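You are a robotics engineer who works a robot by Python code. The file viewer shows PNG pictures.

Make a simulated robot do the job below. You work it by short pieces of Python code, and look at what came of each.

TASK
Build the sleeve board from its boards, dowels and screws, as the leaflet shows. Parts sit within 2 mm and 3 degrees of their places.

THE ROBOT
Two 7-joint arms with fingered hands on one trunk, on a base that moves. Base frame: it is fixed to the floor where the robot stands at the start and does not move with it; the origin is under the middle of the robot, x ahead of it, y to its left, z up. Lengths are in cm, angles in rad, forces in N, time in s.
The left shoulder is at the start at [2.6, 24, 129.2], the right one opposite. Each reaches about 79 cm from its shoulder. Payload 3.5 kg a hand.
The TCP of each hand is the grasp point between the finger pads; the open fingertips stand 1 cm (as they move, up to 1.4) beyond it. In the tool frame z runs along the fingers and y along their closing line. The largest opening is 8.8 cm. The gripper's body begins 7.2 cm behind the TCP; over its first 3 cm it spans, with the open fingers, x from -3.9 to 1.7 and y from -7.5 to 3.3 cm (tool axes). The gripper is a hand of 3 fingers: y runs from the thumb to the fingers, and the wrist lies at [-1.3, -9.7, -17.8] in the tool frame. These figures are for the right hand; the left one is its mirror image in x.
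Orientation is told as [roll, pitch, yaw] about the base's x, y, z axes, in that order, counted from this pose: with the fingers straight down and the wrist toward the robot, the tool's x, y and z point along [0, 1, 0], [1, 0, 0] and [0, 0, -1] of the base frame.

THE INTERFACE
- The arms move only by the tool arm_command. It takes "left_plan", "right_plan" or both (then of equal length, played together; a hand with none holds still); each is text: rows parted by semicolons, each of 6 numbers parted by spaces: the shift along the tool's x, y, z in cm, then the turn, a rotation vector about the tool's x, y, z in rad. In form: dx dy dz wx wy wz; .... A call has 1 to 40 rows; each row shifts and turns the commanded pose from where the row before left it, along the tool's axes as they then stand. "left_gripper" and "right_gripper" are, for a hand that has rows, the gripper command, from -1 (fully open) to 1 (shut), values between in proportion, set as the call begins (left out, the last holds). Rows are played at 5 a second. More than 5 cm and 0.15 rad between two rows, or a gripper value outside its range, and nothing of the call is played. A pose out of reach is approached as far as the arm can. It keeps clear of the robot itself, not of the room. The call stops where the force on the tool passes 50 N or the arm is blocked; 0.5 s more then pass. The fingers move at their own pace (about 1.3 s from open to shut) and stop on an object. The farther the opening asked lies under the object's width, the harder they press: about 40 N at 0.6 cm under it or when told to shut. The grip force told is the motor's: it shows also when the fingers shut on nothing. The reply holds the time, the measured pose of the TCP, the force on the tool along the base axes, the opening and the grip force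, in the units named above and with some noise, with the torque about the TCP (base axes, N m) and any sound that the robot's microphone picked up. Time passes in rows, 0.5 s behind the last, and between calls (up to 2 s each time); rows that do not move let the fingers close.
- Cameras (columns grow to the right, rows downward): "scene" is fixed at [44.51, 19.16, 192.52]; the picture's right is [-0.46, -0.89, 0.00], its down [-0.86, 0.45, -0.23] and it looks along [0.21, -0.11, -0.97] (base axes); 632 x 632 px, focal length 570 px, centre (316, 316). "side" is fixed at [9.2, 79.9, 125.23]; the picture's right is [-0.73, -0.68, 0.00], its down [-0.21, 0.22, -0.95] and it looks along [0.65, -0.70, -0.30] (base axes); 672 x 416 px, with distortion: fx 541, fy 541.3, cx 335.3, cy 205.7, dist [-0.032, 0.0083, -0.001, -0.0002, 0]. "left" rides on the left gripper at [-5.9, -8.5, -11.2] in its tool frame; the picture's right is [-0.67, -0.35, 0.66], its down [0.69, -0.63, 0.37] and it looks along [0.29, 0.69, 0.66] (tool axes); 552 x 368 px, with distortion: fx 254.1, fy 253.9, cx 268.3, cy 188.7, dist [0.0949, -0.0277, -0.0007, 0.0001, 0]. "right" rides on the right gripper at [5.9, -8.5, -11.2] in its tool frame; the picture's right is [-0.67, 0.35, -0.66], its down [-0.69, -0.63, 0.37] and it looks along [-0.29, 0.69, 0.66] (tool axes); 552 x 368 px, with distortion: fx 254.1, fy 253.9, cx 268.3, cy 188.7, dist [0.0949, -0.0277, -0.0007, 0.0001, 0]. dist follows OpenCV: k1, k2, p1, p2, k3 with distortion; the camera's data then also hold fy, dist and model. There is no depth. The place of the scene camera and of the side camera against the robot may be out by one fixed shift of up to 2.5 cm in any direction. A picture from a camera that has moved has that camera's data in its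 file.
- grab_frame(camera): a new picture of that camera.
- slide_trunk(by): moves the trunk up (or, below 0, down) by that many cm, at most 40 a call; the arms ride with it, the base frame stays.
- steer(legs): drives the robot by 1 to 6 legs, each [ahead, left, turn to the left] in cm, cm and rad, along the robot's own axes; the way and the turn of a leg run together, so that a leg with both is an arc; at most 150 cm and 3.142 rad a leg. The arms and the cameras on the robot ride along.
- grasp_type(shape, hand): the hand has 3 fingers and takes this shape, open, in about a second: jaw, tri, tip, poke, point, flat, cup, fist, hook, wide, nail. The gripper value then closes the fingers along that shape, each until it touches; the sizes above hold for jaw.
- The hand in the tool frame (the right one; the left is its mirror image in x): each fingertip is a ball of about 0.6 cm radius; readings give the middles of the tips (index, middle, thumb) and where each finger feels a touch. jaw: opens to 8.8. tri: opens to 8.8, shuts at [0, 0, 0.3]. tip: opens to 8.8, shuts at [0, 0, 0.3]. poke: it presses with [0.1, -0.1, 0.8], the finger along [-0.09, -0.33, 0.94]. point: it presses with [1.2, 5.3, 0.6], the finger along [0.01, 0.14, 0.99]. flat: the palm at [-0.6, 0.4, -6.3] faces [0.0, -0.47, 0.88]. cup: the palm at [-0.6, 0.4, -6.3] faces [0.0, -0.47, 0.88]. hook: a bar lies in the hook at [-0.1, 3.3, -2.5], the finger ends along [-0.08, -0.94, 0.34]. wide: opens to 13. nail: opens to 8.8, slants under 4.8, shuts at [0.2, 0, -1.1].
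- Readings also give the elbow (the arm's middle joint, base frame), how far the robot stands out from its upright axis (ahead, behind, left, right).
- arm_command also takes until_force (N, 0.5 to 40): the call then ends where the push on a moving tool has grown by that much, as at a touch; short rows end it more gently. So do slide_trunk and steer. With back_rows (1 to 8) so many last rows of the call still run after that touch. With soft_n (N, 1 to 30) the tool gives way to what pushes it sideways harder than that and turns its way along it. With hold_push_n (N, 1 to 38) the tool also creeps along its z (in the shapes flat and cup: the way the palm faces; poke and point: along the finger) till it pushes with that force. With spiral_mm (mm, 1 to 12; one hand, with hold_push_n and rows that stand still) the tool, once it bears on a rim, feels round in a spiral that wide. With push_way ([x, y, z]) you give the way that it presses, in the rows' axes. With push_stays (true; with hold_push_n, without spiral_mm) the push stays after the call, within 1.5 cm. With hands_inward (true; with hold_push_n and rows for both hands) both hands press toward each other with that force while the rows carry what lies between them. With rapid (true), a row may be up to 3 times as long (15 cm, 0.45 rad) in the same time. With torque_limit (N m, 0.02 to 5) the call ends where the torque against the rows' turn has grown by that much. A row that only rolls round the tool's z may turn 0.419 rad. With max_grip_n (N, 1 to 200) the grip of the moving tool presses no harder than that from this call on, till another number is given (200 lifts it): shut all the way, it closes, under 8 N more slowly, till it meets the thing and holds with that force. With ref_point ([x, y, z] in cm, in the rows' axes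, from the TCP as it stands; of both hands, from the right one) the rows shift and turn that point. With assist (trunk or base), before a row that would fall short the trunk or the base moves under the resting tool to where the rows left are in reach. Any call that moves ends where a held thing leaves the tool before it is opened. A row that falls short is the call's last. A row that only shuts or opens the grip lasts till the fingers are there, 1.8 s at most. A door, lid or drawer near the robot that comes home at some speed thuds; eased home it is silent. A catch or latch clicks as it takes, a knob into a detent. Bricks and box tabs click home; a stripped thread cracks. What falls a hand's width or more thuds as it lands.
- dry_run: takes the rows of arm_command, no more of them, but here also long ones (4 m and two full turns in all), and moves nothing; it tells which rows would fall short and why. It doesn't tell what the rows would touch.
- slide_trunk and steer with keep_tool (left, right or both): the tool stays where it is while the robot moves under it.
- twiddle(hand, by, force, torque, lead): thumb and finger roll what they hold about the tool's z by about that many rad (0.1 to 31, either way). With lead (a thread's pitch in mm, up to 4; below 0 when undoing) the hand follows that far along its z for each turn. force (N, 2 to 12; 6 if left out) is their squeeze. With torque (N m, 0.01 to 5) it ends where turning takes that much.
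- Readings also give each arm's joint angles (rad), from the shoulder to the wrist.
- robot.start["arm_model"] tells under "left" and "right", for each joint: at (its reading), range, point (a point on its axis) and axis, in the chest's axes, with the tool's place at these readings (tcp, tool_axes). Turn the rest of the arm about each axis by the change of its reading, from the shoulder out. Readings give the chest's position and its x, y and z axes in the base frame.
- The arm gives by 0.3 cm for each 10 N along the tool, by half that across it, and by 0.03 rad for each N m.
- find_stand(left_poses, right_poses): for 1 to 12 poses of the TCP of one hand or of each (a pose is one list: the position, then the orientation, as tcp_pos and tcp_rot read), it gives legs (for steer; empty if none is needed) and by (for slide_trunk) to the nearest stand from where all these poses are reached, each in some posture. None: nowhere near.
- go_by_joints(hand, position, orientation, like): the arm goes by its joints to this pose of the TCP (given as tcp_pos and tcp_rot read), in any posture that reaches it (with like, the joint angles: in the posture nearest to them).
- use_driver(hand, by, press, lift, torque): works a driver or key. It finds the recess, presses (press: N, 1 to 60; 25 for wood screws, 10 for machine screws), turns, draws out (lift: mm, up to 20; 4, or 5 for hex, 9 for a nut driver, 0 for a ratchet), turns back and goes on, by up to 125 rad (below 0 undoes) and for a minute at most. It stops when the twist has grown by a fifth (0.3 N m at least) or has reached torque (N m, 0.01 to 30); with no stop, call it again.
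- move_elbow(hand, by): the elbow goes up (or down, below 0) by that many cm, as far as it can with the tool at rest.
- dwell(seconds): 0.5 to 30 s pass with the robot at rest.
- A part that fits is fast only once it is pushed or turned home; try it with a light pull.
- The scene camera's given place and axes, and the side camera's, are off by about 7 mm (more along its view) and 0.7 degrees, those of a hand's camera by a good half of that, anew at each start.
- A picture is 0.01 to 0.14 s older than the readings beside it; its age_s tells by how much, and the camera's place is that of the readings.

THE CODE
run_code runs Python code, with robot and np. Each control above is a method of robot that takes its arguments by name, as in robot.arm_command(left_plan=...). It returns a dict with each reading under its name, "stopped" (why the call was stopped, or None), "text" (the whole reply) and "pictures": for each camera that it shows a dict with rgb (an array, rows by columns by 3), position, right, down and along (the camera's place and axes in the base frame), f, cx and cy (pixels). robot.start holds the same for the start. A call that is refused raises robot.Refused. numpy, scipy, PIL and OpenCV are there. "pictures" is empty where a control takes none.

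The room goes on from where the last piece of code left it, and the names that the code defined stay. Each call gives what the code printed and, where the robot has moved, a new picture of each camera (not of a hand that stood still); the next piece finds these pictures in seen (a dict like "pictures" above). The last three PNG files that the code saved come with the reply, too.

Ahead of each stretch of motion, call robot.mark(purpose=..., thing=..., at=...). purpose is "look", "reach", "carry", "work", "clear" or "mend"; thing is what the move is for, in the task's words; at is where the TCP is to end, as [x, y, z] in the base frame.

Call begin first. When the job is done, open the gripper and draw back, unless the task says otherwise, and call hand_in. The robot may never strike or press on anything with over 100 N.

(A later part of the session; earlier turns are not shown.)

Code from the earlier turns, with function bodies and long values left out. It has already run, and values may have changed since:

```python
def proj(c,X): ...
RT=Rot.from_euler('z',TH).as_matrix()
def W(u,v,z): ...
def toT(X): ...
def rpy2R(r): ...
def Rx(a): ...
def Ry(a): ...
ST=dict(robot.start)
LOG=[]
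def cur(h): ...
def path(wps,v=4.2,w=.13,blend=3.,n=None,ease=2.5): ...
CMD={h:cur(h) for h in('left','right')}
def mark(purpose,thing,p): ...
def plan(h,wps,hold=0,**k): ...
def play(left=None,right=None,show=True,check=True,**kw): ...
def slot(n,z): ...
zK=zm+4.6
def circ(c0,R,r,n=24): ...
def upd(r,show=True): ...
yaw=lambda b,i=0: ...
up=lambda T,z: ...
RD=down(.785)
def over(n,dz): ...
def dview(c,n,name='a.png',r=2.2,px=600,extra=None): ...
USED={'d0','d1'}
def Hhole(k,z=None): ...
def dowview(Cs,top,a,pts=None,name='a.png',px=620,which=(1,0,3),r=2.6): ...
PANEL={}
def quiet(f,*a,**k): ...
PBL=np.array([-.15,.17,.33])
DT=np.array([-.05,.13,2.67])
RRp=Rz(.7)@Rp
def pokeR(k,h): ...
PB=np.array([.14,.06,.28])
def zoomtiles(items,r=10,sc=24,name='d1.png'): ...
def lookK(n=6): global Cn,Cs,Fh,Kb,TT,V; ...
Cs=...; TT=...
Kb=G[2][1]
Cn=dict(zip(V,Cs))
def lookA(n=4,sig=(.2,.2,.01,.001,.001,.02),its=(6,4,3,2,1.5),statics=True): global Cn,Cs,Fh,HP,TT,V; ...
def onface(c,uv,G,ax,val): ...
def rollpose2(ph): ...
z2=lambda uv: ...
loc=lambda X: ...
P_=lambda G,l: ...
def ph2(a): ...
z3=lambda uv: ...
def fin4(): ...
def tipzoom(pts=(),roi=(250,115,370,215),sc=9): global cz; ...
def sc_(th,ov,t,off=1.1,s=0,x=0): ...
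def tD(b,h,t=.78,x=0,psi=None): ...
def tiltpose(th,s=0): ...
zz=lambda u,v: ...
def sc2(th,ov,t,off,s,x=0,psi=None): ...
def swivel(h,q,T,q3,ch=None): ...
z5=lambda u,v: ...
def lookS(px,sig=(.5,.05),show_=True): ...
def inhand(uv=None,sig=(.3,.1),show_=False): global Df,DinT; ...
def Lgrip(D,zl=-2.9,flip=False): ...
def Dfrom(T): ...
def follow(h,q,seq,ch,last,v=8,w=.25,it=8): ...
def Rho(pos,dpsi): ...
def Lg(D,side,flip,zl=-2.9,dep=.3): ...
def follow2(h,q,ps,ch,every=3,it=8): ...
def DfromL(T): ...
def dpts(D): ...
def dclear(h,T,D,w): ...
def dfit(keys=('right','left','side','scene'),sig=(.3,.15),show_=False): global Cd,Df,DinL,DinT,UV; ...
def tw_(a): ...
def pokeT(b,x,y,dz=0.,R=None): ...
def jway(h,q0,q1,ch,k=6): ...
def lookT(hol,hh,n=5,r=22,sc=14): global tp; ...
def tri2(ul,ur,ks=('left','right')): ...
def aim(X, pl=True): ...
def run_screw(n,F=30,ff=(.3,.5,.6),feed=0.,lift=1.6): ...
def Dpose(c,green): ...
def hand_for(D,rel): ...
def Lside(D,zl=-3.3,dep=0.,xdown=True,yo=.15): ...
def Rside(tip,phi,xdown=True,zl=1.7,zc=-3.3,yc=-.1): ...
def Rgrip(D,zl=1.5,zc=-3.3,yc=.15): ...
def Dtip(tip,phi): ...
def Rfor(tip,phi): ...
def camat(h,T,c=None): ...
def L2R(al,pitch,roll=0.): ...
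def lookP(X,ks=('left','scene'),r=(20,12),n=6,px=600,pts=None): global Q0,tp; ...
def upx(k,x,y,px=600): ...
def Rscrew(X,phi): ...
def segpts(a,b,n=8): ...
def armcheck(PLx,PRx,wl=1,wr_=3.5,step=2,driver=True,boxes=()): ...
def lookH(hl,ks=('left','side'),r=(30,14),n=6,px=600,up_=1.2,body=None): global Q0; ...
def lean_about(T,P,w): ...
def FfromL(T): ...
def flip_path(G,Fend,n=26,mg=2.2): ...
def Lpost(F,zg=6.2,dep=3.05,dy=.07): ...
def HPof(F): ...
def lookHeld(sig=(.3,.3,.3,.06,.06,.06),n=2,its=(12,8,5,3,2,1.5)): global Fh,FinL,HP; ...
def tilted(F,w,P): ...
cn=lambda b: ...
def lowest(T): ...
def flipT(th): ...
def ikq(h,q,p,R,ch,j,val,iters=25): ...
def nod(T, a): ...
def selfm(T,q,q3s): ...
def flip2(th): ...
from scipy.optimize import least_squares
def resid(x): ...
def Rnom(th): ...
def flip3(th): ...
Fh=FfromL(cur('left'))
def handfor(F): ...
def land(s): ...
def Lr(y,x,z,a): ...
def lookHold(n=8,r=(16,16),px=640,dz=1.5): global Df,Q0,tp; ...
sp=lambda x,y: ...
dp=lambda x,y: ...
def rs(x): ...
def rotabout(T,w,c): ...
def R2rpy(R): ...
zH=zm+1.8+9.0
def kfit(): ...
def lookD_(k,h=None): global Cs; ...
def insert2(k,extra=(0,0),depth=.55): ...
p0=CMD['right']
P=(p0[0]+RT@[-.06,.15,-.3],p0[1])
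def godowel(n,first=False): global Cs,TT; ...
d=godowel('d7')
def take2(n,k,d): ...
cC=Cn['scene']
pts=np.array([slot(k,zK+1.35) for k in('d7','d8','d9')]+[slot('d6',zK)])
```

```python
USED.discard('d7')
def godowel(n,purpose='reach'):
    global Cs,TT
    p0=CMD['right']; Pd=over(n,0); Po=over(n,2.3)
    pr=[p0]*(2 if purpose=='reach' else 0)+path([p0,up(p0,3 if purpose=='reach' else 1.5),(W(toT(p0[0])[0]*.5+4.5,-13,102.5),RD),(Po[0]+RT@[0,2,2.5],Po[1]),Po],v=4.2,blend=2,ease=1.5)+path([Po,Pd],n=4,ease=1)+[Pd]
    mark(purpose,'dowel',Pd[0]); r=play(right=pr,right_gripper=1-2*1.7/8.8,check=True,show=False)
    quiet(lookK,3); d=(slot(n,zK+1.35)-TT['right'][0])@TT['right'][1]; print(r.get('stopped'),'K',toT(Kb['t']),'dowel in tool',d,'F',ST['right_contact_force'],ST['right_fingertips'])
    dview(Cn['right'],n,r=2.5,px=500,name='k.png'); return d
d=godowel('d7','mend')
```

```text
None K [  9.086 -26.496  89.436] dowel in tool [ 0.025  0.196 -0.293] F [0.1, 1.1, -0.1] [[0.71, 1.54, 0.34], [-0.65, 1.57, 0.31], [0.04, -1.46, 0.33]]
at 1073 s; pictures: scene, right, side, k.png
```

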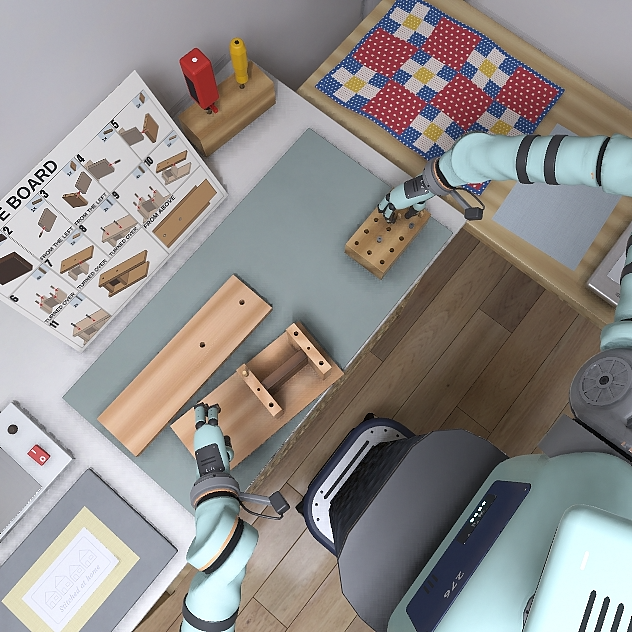

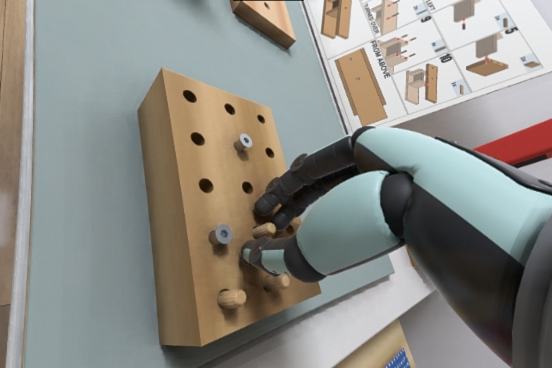

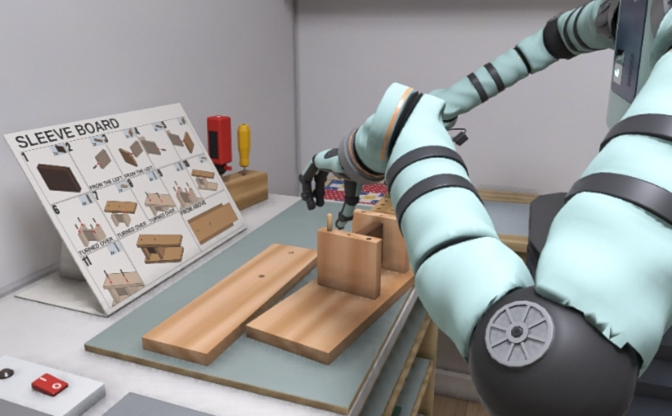

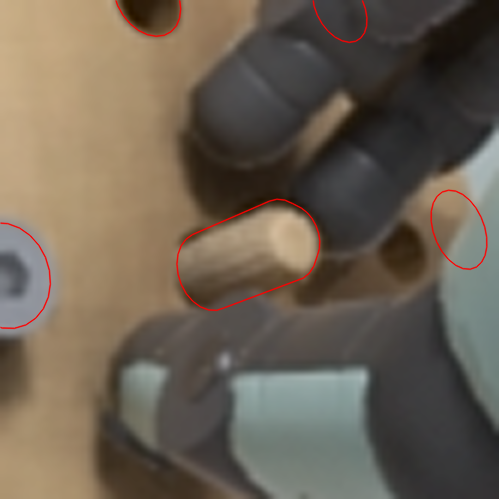

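```python
def pinch(n,d,tg=(0,.2,-.33)):
    CMD['right']=(CMD['right'][0]+.8*(TT['right'][0]-CMD['right'][0]),CMD['right'][1])
    p0=CMD['right']; P=(p0[0]+p0[1]@(d-np.array(tg)),p0[1])
    mark('reach','dowel',P[0]); r=play(right=[P]*6+[up(P,.4),up(P,1.1),up(P,2.)],right_gripper=1,max_grip_n=5.5,check=False,show=False)
    print(r.get('stopped'),ST['right_fingertips'],ST.get('right_touch'),ST['right_contact_force']); return ST.get('right_touch') is not None
def carryD(n,k):
    P=CMD['right']; Pv=(Hhole(k,zH+.7)-RD@DT+RT@[.1,.1,0],RD)
    pr=path([P,up(P,2.2),(W(toT(Pv[0])[0]*.5+4.5,-13,102.5),RD),(Pv[0]+RT@[0,-3,1.6],RD),Pv],v=4.,blend=2,ease=3)+[Pv]
    mark('carry','dowel',Pv[0]); r=play(right=pr,check=True,show=False); USED.add(n)
    print(r.get('stopped'),ST['right_fingertips'],ST.get('right_touch'),ST['clock']); lookD_(k)
if pinch('d7',d): carryD('d7','An')
```

```text
None [[0.75, 0.67, 0.42], [-0.63, 0.62, 0.3], [0.02, -0.53, 0.24]] [[0.39, 0.61, 0.31], [-0.35, 0.53, 0.56], [0.05, 0.03, 0.35]] [0.6, 0.7, -1.1]
None [[0.75, 0.8, 0.36], [-0.75, 0.39, 0.23], [0.0, -0.43, 0.12]] [[0.47, 0.56, 0.24], [-0.28, 0.48, 0.18], [0.09, 0.09, 0.27]] 1080.3
foot [ 7.88  13.443 88.051] -0.188 hole - dowel end [-0.01  -0.01  -0.782]
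at 1080 s; pictures: scene, right, side, a.png
```

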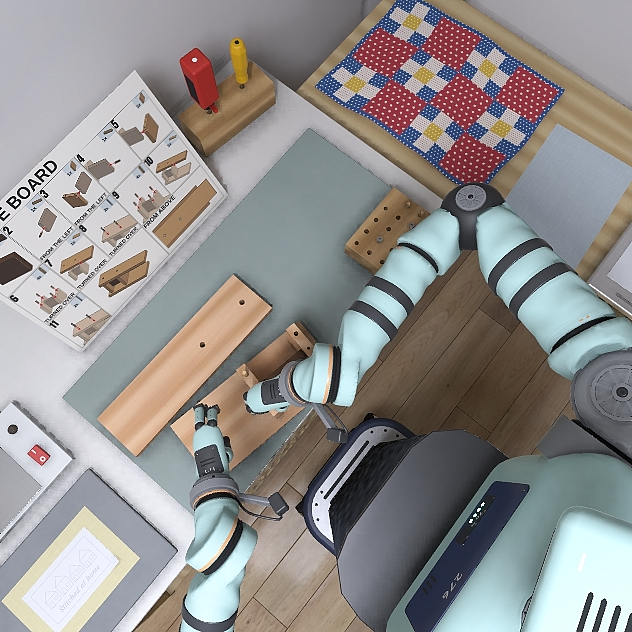

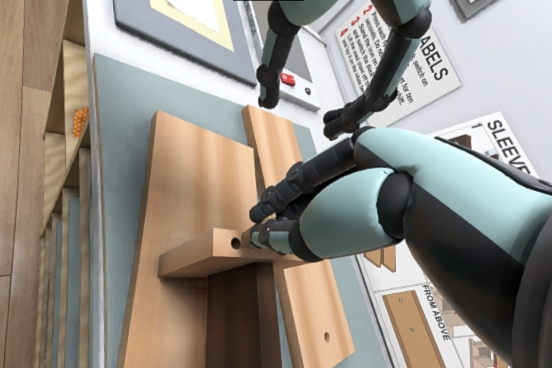

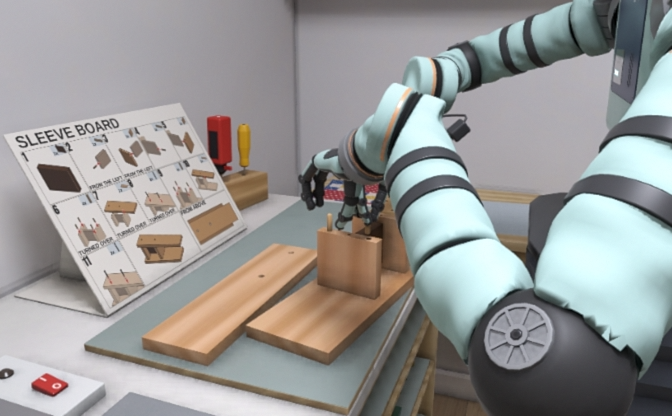

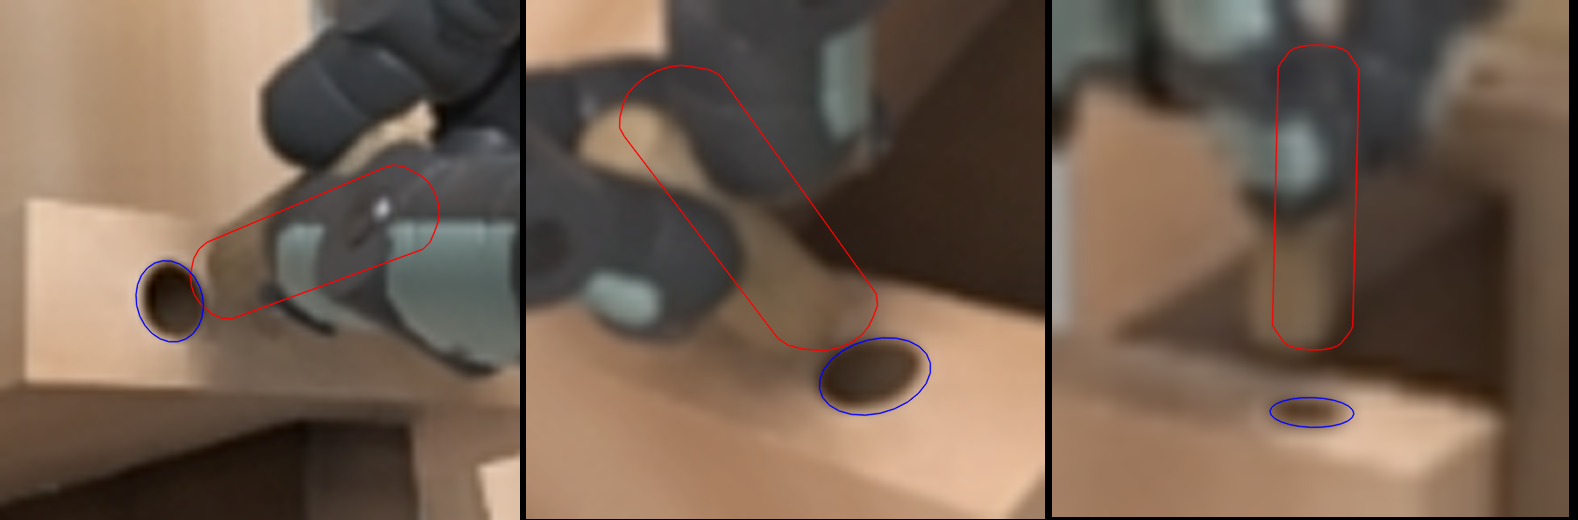

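```python
def dend(pxs):
    T=TT['right']; X0=T[0]+T[1]@(DT-[0,0,.12])
    def f(x):
        o=[]
        for i,p in pxs.items():
            c,x0,y0,sc,xo=PANEL[i]; uv=(proj(c,X0+RT@x)[0]-[x0,y0])*sc+[xo,0]; o+=list((uv-np.array(p))/100)
        return np.r_[o,x[2]*.7]
    s=least_squares(f,np.zeros(3)); print('dowel end off model',s.x,np.round(s.fun,2)); return s.x
x=dend({0:(240,262),1:(812,320),2:(1292,335)})
insert2('An',-x[:2],depth=.7)
```

```text
dowel end off model [ 0.145  0.1   -0.011] [-0.09  0.06 -0.09  0.02  0.04 -0.04 -0.01]
None [1.5, 0.1, 4.5] [[0.72, 0.64, 0.35], [-0.75, 0.39, 0.23], [0.0, -0.43, 0.12]]
foot [ 7.813 13.615 88.051] -0.191 hole - dowel end [0.106 0.378 0.514]
at 1082 s; pictures: scene, right, side, a.png
```

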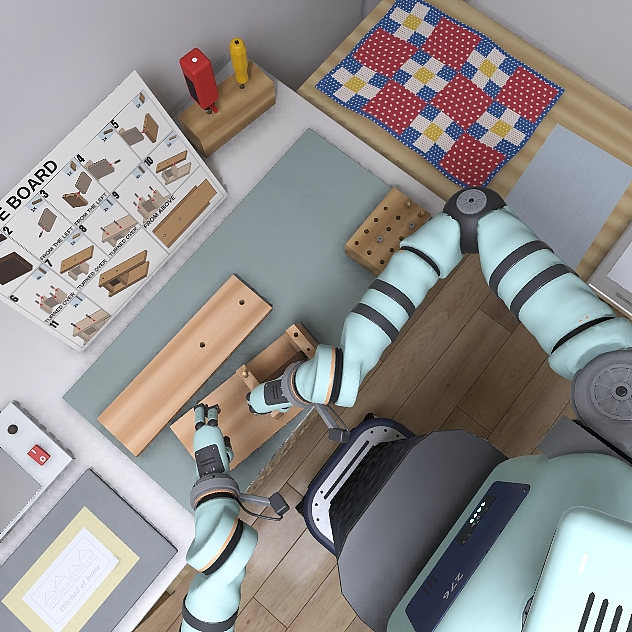

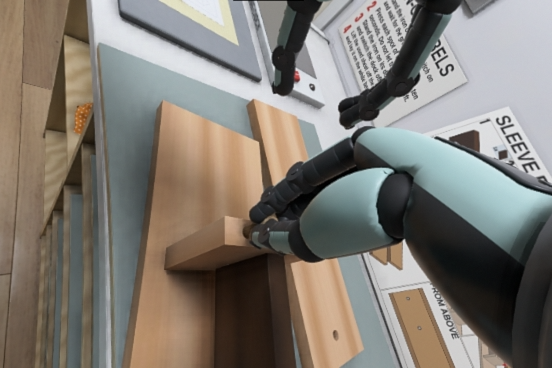

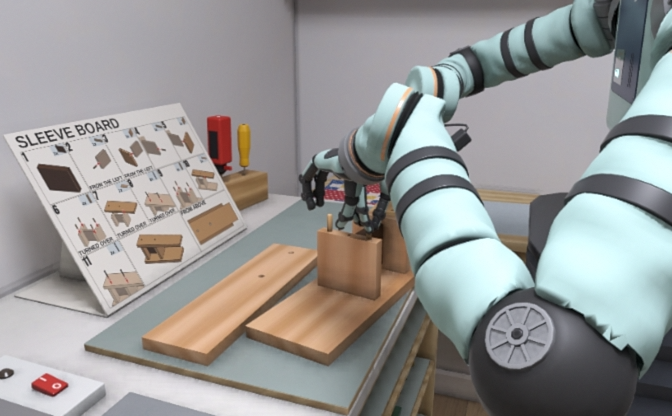

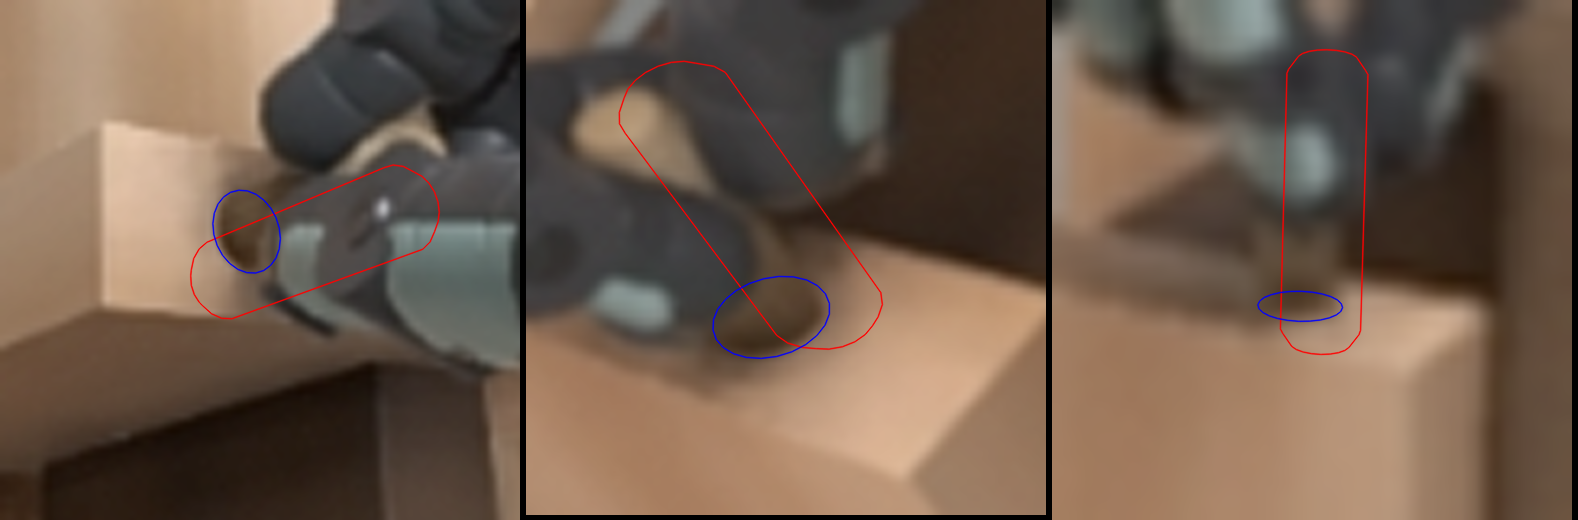

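```python
d=godowel('d8')
if np.abs(d-[0,.2,-.33]).max()<.35 and pinch('d8',d): carryD('d8','Bf')
```

```text
None K [  9.101 -26.474  89.438] dowel in tool [ 0.035  0.136 -0.344] F [-0.2, 0.4, 0.0] [[0.67, 1.46, 0.32], [-0.69, 1.48, 0.32], [-0.04, -1.53, 0.19]]
None [[0.69, 0.59, 0.33], [-0.68, 0.55, 0.42], [-0.02, -0.74, 0.23]] [[0.46, 0.37, 0.28], [-0.33, 0.37, 0.45], [-0.01, -0.2, 0.26]] [0.1, -0.5, -0.3]
None [[0.69, 0.59, 0.33], [-0.8, 0.35, 0.26], [-0.02, -0.48, 0.25]] [[0.42, 0.46, 0.32], [-0.37, 0.42, 0.28], [-0.01, 0.02, 0.31]] 1094.4
foot [ 7.819 13.611 88.052] -0.192 hole - dowel end [ 0.112  0.116 -0.828]
at 1094 s; pictures: scene, right, side, k.png, a.png
```

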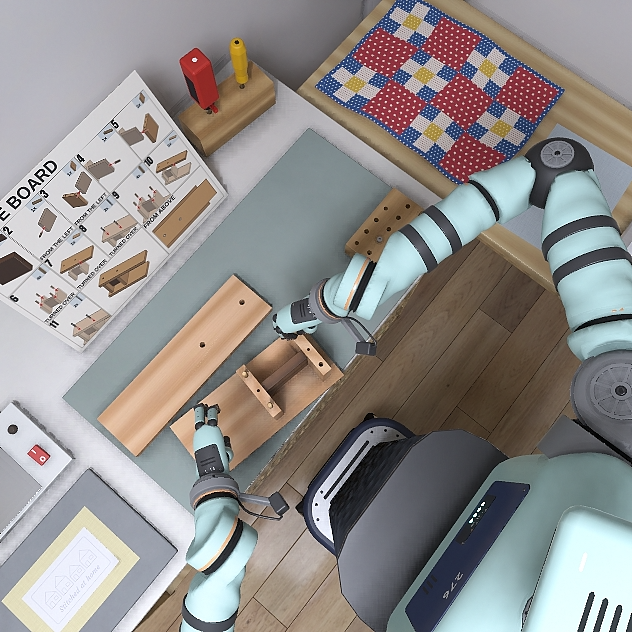

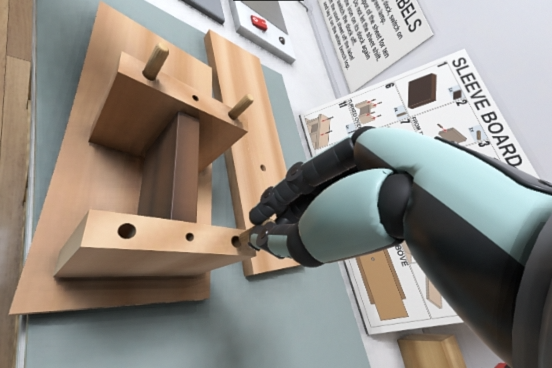

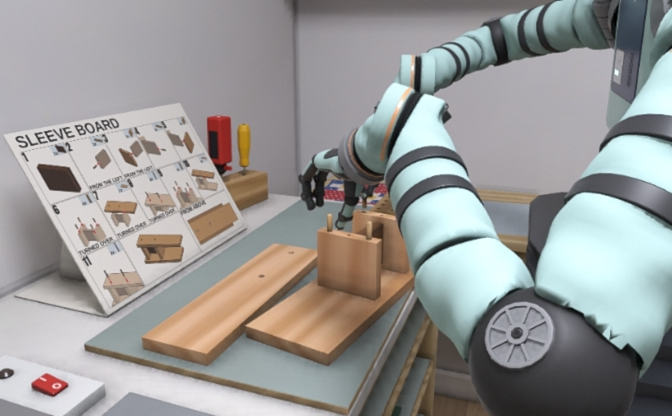

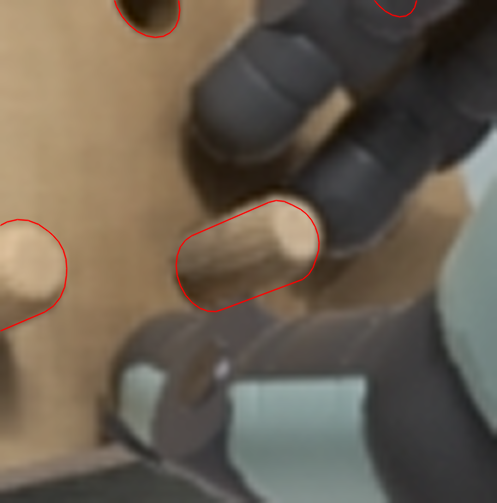

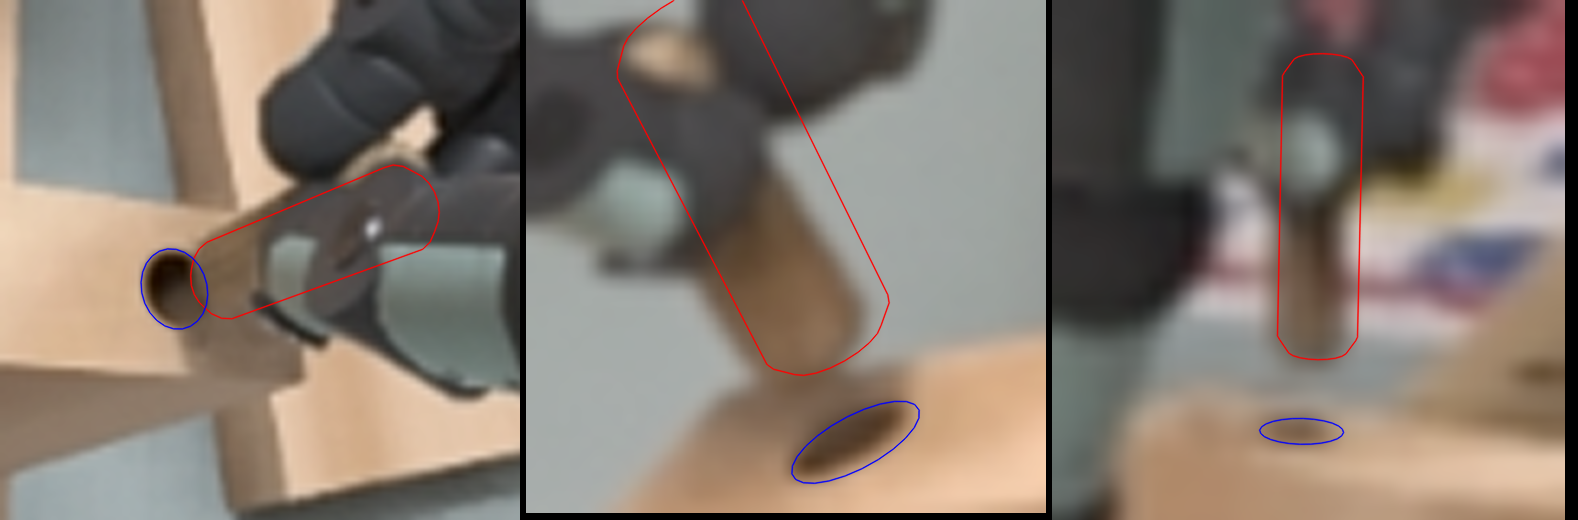

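```python
x=dend({0:(228,266),1:(805,345),2:(1307,347)})
insert2('Bf',-x[:2],depth=.7)
```

```text
dowel end off model [ 0.095  0.12  -0.001] [-0.01  0.01  0.02  0.03 -0.02 -0.05 -0.  ]
None [2.4, -3.0, 5.4] [[0.72, 0.52, 0.24], [-0.8, 0.35, 0.2], [-0.01, -0.62, 0.29]]
foot [ 7.821 13.646 88.053] -0.191 hole - dowel end [0.018 0.145 0.555]
at 1096 s; pictures: scene, right, side, a.png
```

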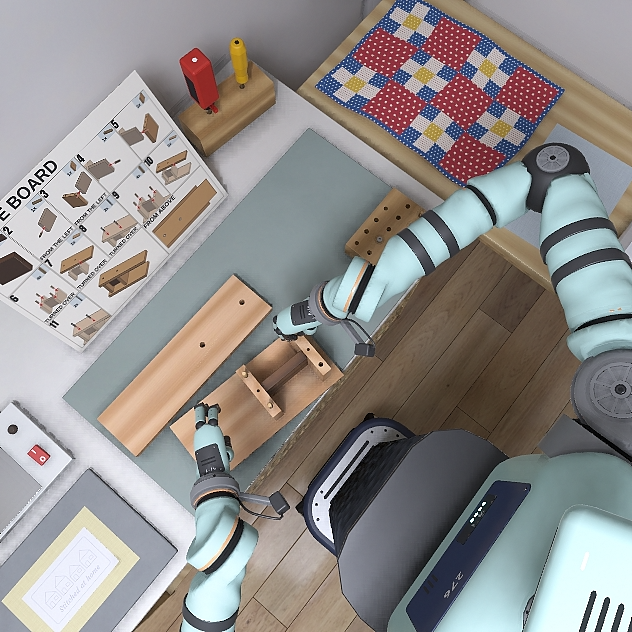

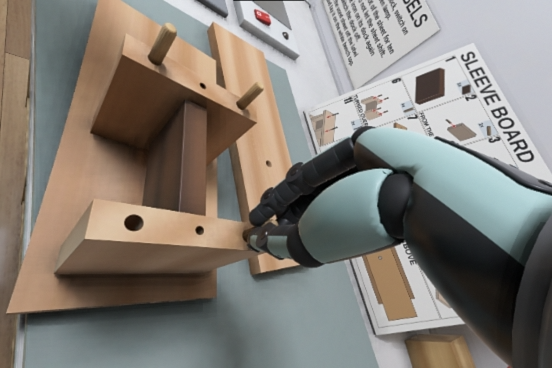

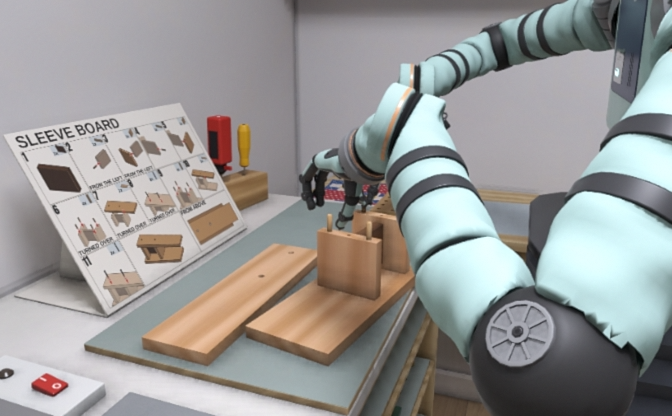

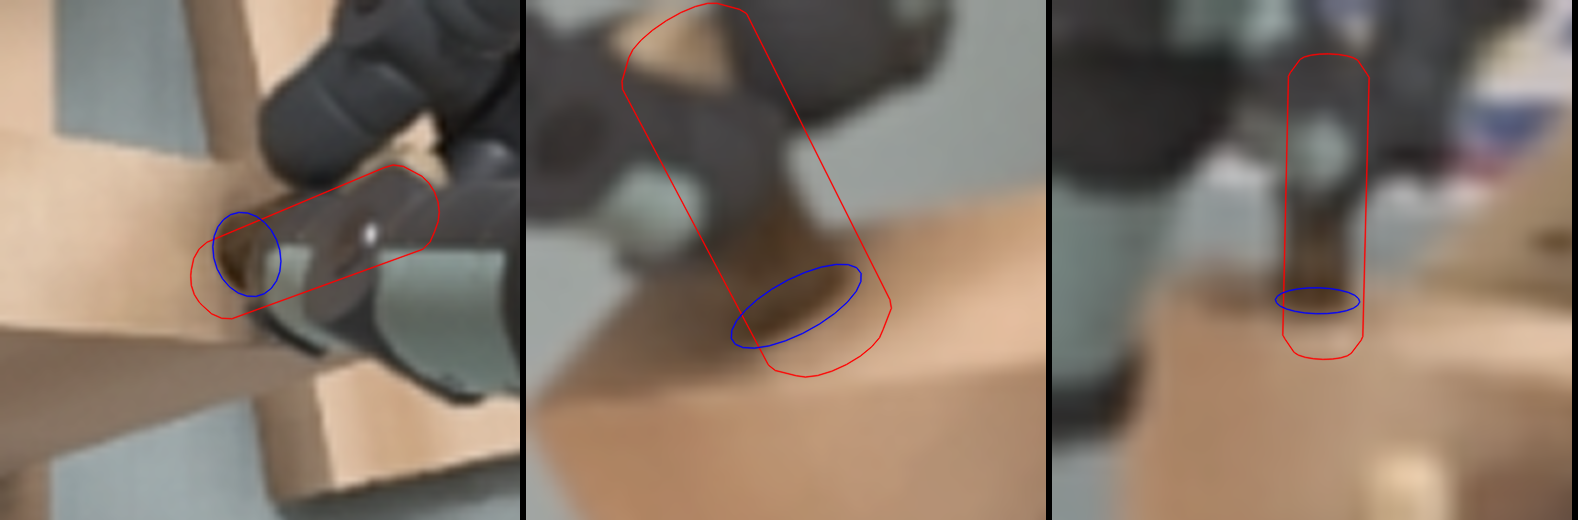

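```python
d=godowel('d9')
if np.abs(d-[0,.2,-.33]).max()<.35 and pinch('d9',d): carryD('d9','Bn')
```

```text
None K [  9.091 -26.477  89.44 ] dowel in tool [ 0.048 -0.172 -0.131] F [0.2, 1.2, 0.2] [[0.76, 1.39, 0.29], [-0.68, 1.41, 0.23], [0.02, -1.47, 0.2]]
at 1102 s; pictures: scene, right, side, k.png
```

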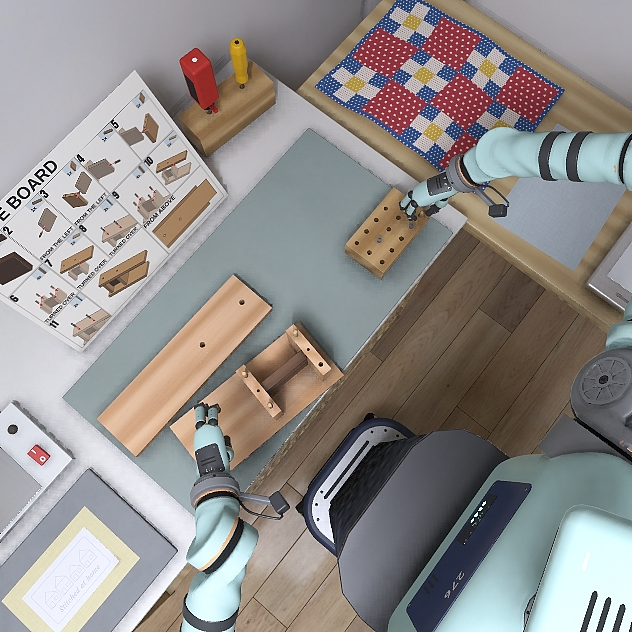

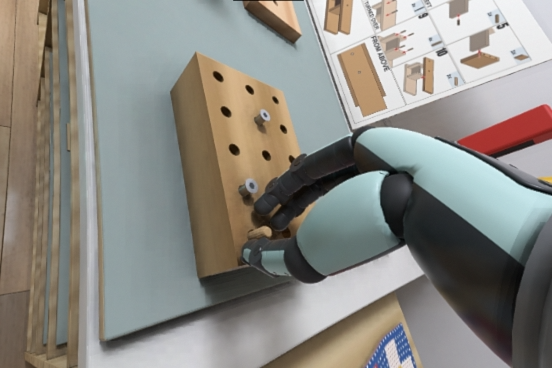

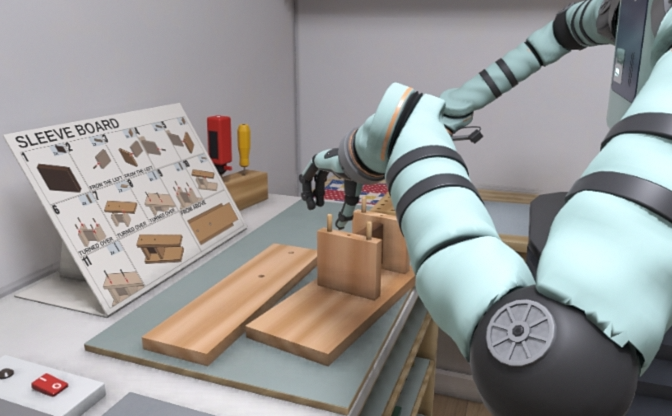

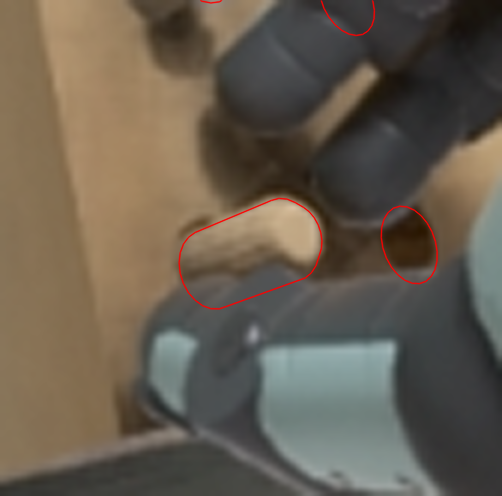

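```python
quiet(lookK,3); d=(slot('d9',zK+1.35)-TT['right'][0])@TT['right'][1]; print(d)
if pinch('d9',d,tg=(0,.15,-.3)): carryD('d9','Bn')
```

```text
[ 0.046 -0.171 -0.127]
None [[0.69, 0.51, 0.31], [-0.79, 0.73, 0.39], [0.08, -0.62, 0.12]] [[0.31, 0.43, 0.28], [-0.37, 0.41, 0.26], [-0.03, -0.09, 0.18]] [-0.2, -0.5, 1.4]
None [[0.69, 0.45, 0.3], [-0.78, 0.64, 0.29], [0.15, -0.51, 0.2]] [[0.3, 0.41, 0.29], [-0.4, 0.4, 0.23], [-0.01, -0.11, 0.21]] 1107.4
foot [ 7.819 13.636 88.056] -0.19 hole - dowel end [ 0.168  0.047 -0.833]
at 1107 s; pictures: scene, right, side, a.png
```

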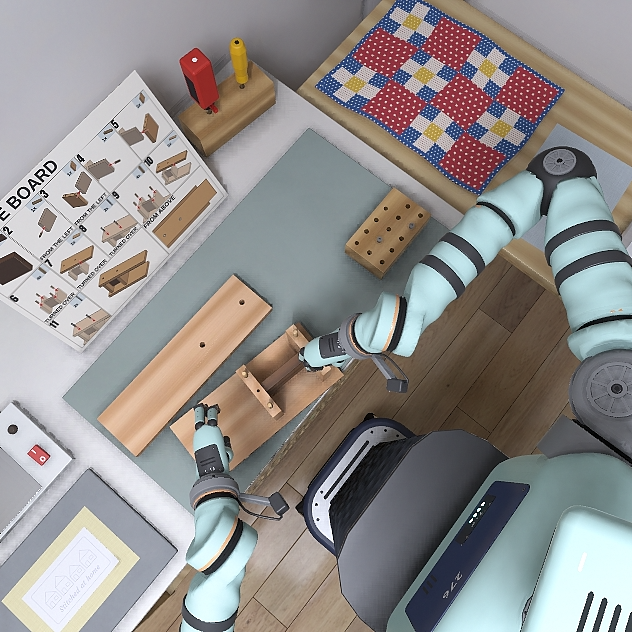

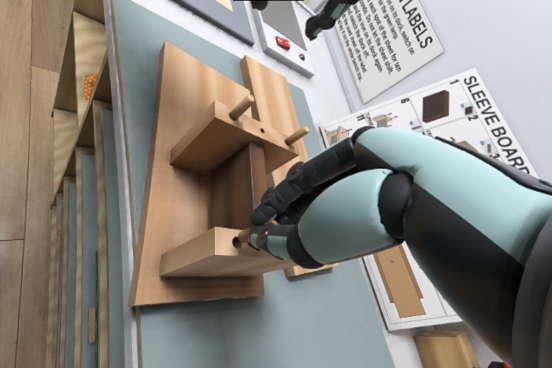

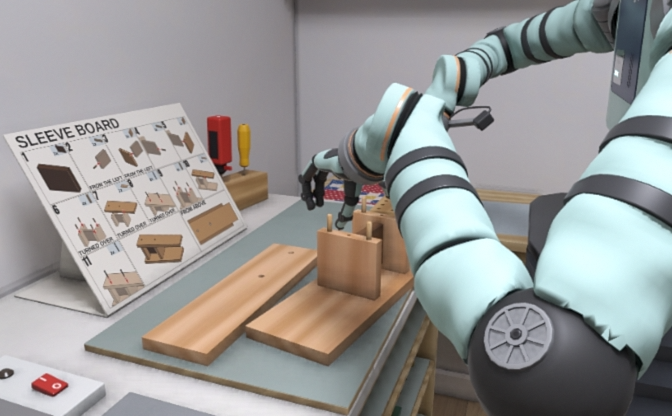

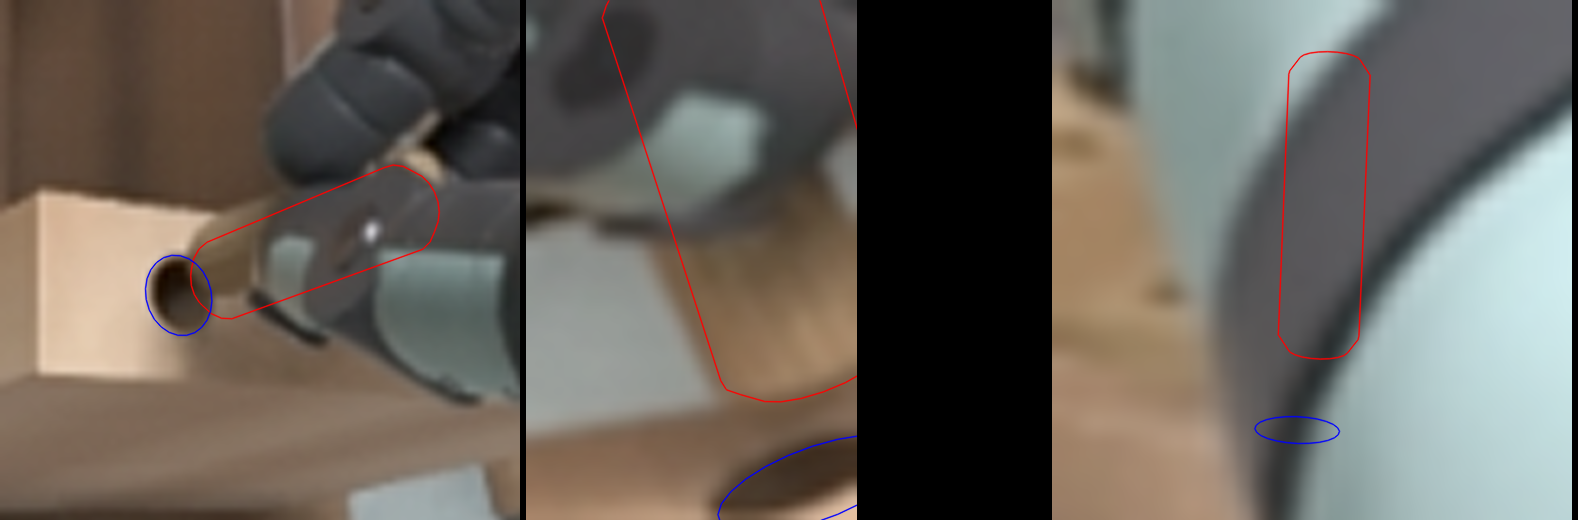

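```python
T=TT['right']; X0=T[0]+T[1]@(DT-[0,0,.12]); m={i:(proj(PANEL[i][0],X0)[0]-PANEL[i][1:3])*PANEL[i][3]+[PANEL[i][4],0] for i in(0,1)}; print(m)
x=dend({0:m[0]+[-5,-20],1:m[1]+[-14,3]})
insert2('Bn',-x[:2],depth=.7)
```

```text
{0: array([222.3  , 279.402]), 1: array([814.878, 350.152])}
dowel end off model [-0.01   0.165  0.079] [0.06 0.02 0.03 0.04 0.06]
None [0.9, 0.0, 4.3] [[0.69, 0.45, 0.3], [-0.78, 0.64, 0.29], [0.07, -0.59, 0.26]]
foot [ 7.819 13.637 88.054] -0.19 hole - dowel end [0.046 0.15  0.493]
at 1108 s; pictures: scene, right, side, a.png
```

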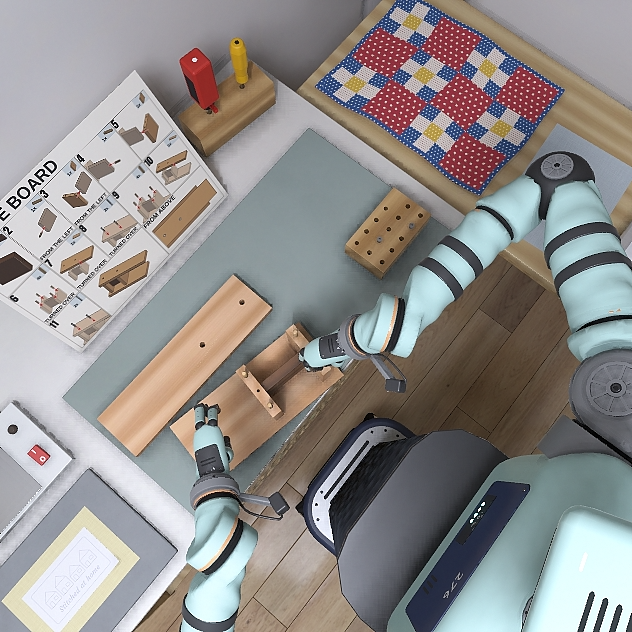

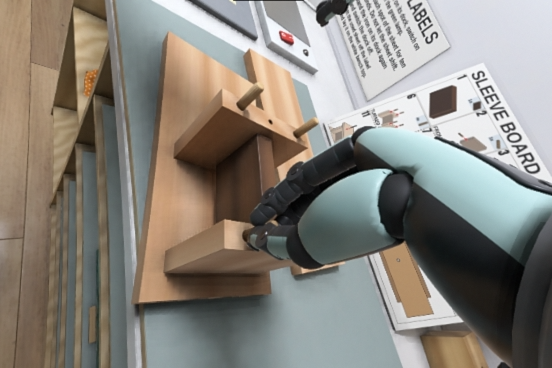

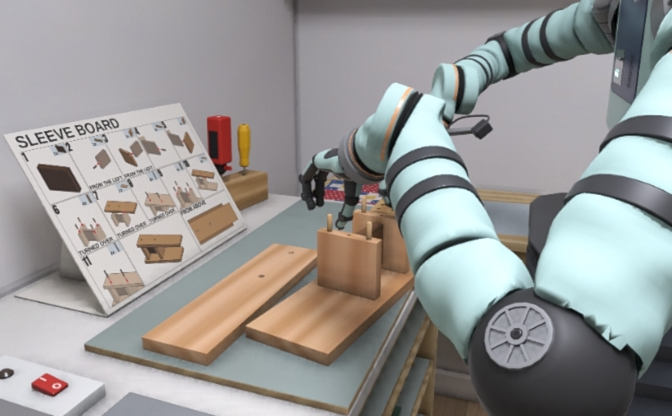

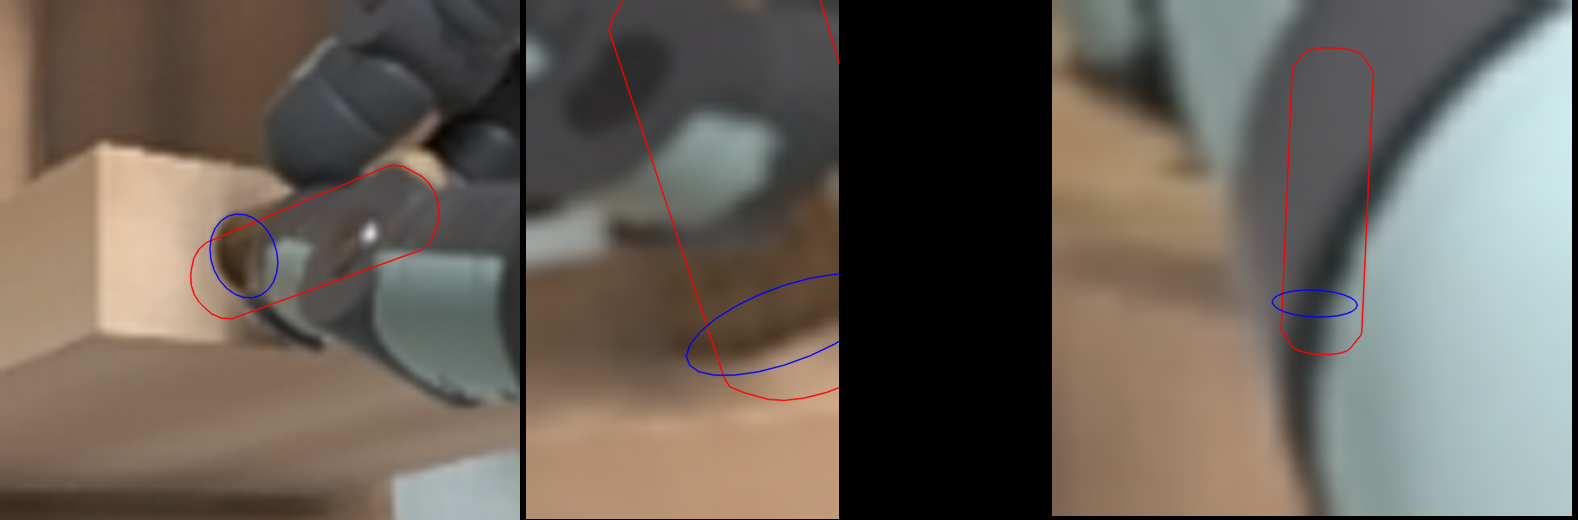

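```python
for i in list(range(163,166))+list(range(169,173))+list(range(182,192)):
    l=LOG[i]; s=''
    for h in('left','right'):
        if l[h+'_shape']=='poke' and (h=='right' or i<180):
            p=np.array(l[h+'_tcp_pos']); R=rpy2R(l[h+'_tcp_rot']); b=p+R@np.array(l[h+'_fingertips'][0])
            s+=f"{h[0]} ball {np.round(toT(b),2)} F {np.round(np.array(l[h+'_contact_force'])@RT)} tip {l[h+'_fingertips'][0]} touch {l.get(h+'_touch',[None])[0]} z {np.round(R[:,2]@RT,2)} y {np.round(R[:,1]@RT,2)} "
    print(i,l['clock'],s)
print(RRp.T@RT,PB,PBL)
```

```text
163 382.4 l ball [  3.52   9.62 100.24] F [ 0. -1. -1.] tip [-0.25, -0.02, 0.27] touch None z [ 0.24 -0.24 -0.94] y [ 0.84 -0.44  0.32] 
164 384.7 l ball [ 3.63  9.54 97.88] F [-3.  3. 33.] tip [-0.06, 0.29, 0.34] touch [-0.08, 0.58, 0.75] z [ 0.26 -0.25 -0.93] y [ 0.83 -0.44  0.35] 
165 385.9 l ball [ 3.52  9.38 97.82] F [-2.  2. 35.] tip [-0.13, 0.08, 0.22] touch [0.04, 0.17, 0.68] z [ 0.26 -0.25 -0.93] y [ 0.83 -0.44  0.34] 
169 399.1 l ball [  8.99   9.84 100.22] F [ 0.  0. -1.] tip [-0.21, -0.05, 0.14] touch None z [ 0.24 -0.24 -0.94] y [ 0.83 -0.44  0.32] 
170 399.8 l ball [  9.15  11.24 100.06] F [ 0. -0. -0.] tip [-0.21, -0.05, 0.14] touch None z [ 0.24 -0.24 -0.94] y [ 0.84 -0.44  0.32] 
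171 402.6 l ball [ 9.15 10.97 97.77] F [-6.  5. 38.] tip [-0.24, 0.13, 0.28] touch [-0.26, 0.33, 0.76] z [ 0.26 -0.25 -0.93] y [ 0.83 -0.44  0.35] 
172 405.5 l ball [ 8.34 11.35 96.84] F [-5.  1. 16.] tip [-0.39, -0.9, -0.2] touch [-0.09, -0.89, 0.44] z [ 0.24 -0.24 -0.94] y [ 0.84 -0.44  0.32] 
182 432.0 r ball [  2.03   1.13 101.2 ] F [-1. -1. -1.] tip [0.12, 0.58, 0.42] touch None z [ 0.2   0.28 -0.94] y [0.73 0.59 0.33] 
183 432.9 r ball [ 1.45  0.64 99.58] F [-0.  0.  1.] tip [0.14, 0.01, 0.3] touch None z [ 0.2   0.28 -0.94] y [0.73 0.59 0.33] 
184 435.6 r ball [ 1.23  0.58 96.6 ] F [-2.  3. 14.] tip [0.12, -0.22, 0.24] touch [0.16, 0.06, 0.77] z [ 0.2   0.29 -0.94] y [0.73 0.59 0.34] 
185 437.3 r ball [  7.9   -0.1  100.26] F [-0. -0.  0.] tip [0.25, 0.02, 0.15] touch None z [ 0.2   0.28 -0.94] y [0.73 0.6  0.33] 
186 439.6 r ball [ 8.42 -0.03 98.57] F [-3. -2. 28.] tip [0.25, 0.02, 0.15] touch [-0.25, 0.06, 0.82] z [ 0.21  0.29 -0.93] y [0.73 0.59 0.35] 
187 441.0 r ball [ 8.34 -0.04 97.74] F [ 4.  3. 43.] tip [0.28, -0.54, 0.04] touch [-0.11, -0.4, 0.57] z [ 0.21  0.3  -0.93] y [0.73 0.59 0.35] 
188 442.6 r ball [ 1.57  0.47 98.82] F [-0. -0.  0.] tip [0.22, -0.03, 0.34] touch None z [ 0.2   0.28 -0.94] y [0.73 0.59 0.33] 
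189 444.9 r ball [ 1.91  0.62 97.71] F [ 0. -1. 38.] tip [0.19, -0.03, 0.17] touch [0.24, -0.13, 0.42] z [ 0.21  0.3  -0.93] y [0.73 0.59 0.35] 
190 448.3 r ball [  7.63   6.1  101.19] F [-1.  0. -0.] tip [0.16, 0.16, 0.26] touch None z [-0.15  0.01 -0.99] y [ 0.98 -0.09 -0.15] 
191 449.2 
[[-0.653  0.752  0.09 ]
 [ 0.732  0.596  0.33 ]
 [ 0.194  0.281 -0.94 ]] [0.14 0.06 0.28] [-0.15  0.17  0.33]
at 1108 s; pictures: none, as the robot has not moved
```

```python
p0=CMD['right']; Pu=pokeR('Bn',5.0)
mark('reach','dowel',pokeR('Bn',3.0)[0])
r=play(right=[p0]*2+path([p0,up(p0,2.),Pu],v=1.2,w=.09,blend=1,ease=1.5),right_gripper=1-2*1.9/8.8,show=False); print(r.get('stopped'))
r=robot.grasp_type(shape='poke',hand='right'); upd(r,False); print(ST['right_fingertips'],ST['right_grip_width'])
r=play(right=plan('right',[pokeR('Bn',3.0)],n=4,ease=1.5,hold=1),right_gripper=1,max_grip_n=200,show=False); print(r.get('stopped'),ST['right_fingertips'])
def lookPk(k,top=2.5,which=(1,0,2),r=3.4):
    quiet(lookA,3,sig=(.1,.1,.01,.001,.001,.01)); T=TT['right']; b=T[0]+T[1]@np.array(ST['right_fingertips'][0]); print('foot',toT(Fh['t']),round(yaw(Fh),3),'ball - hole',(b-Hhole(k,zH))@RT,'F',np.round(np.array(ST.get('right_mean force',ST['right_contact_force']))@RT,1),'tip',ST['right_fingertips'][0],ST.get('right_touch',[None])[0])
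    dowview(Cs,Hhole(k,zH+top),np.array([0,0,-1.]),[circ(Hhole(k),RT,.42),np.concatenate([circ(b,R_,.6) for R_ in(RT,RT@Rx(1.57),RT@Ry(1.57),RT@Ry(.8),RT@Rx(.8),RT@Ry(-.8),RT@Rx(-.8))])],which=which,r=r,px=500)
lookPk('Bn')
```

```text
None
[[0.21, 0.26, 0.29], [-0.83, -0.31, -3.81], [1.14, 0.22, -2.94]] 0.0
None [[0.21, -0.21, 0.22], [-0.77, -0.26, -3.86], [0.46, -0.3, -3.38]]
foot [ 7.821 13.634 88.052] -0.191 ball - hole [-0.635 -0.261  3.546] F [-0.5  0.  -0.1] tip [0.21, -0.21, 0.22] None
at 1115 s; pictures: scene, right, side, a.png
```

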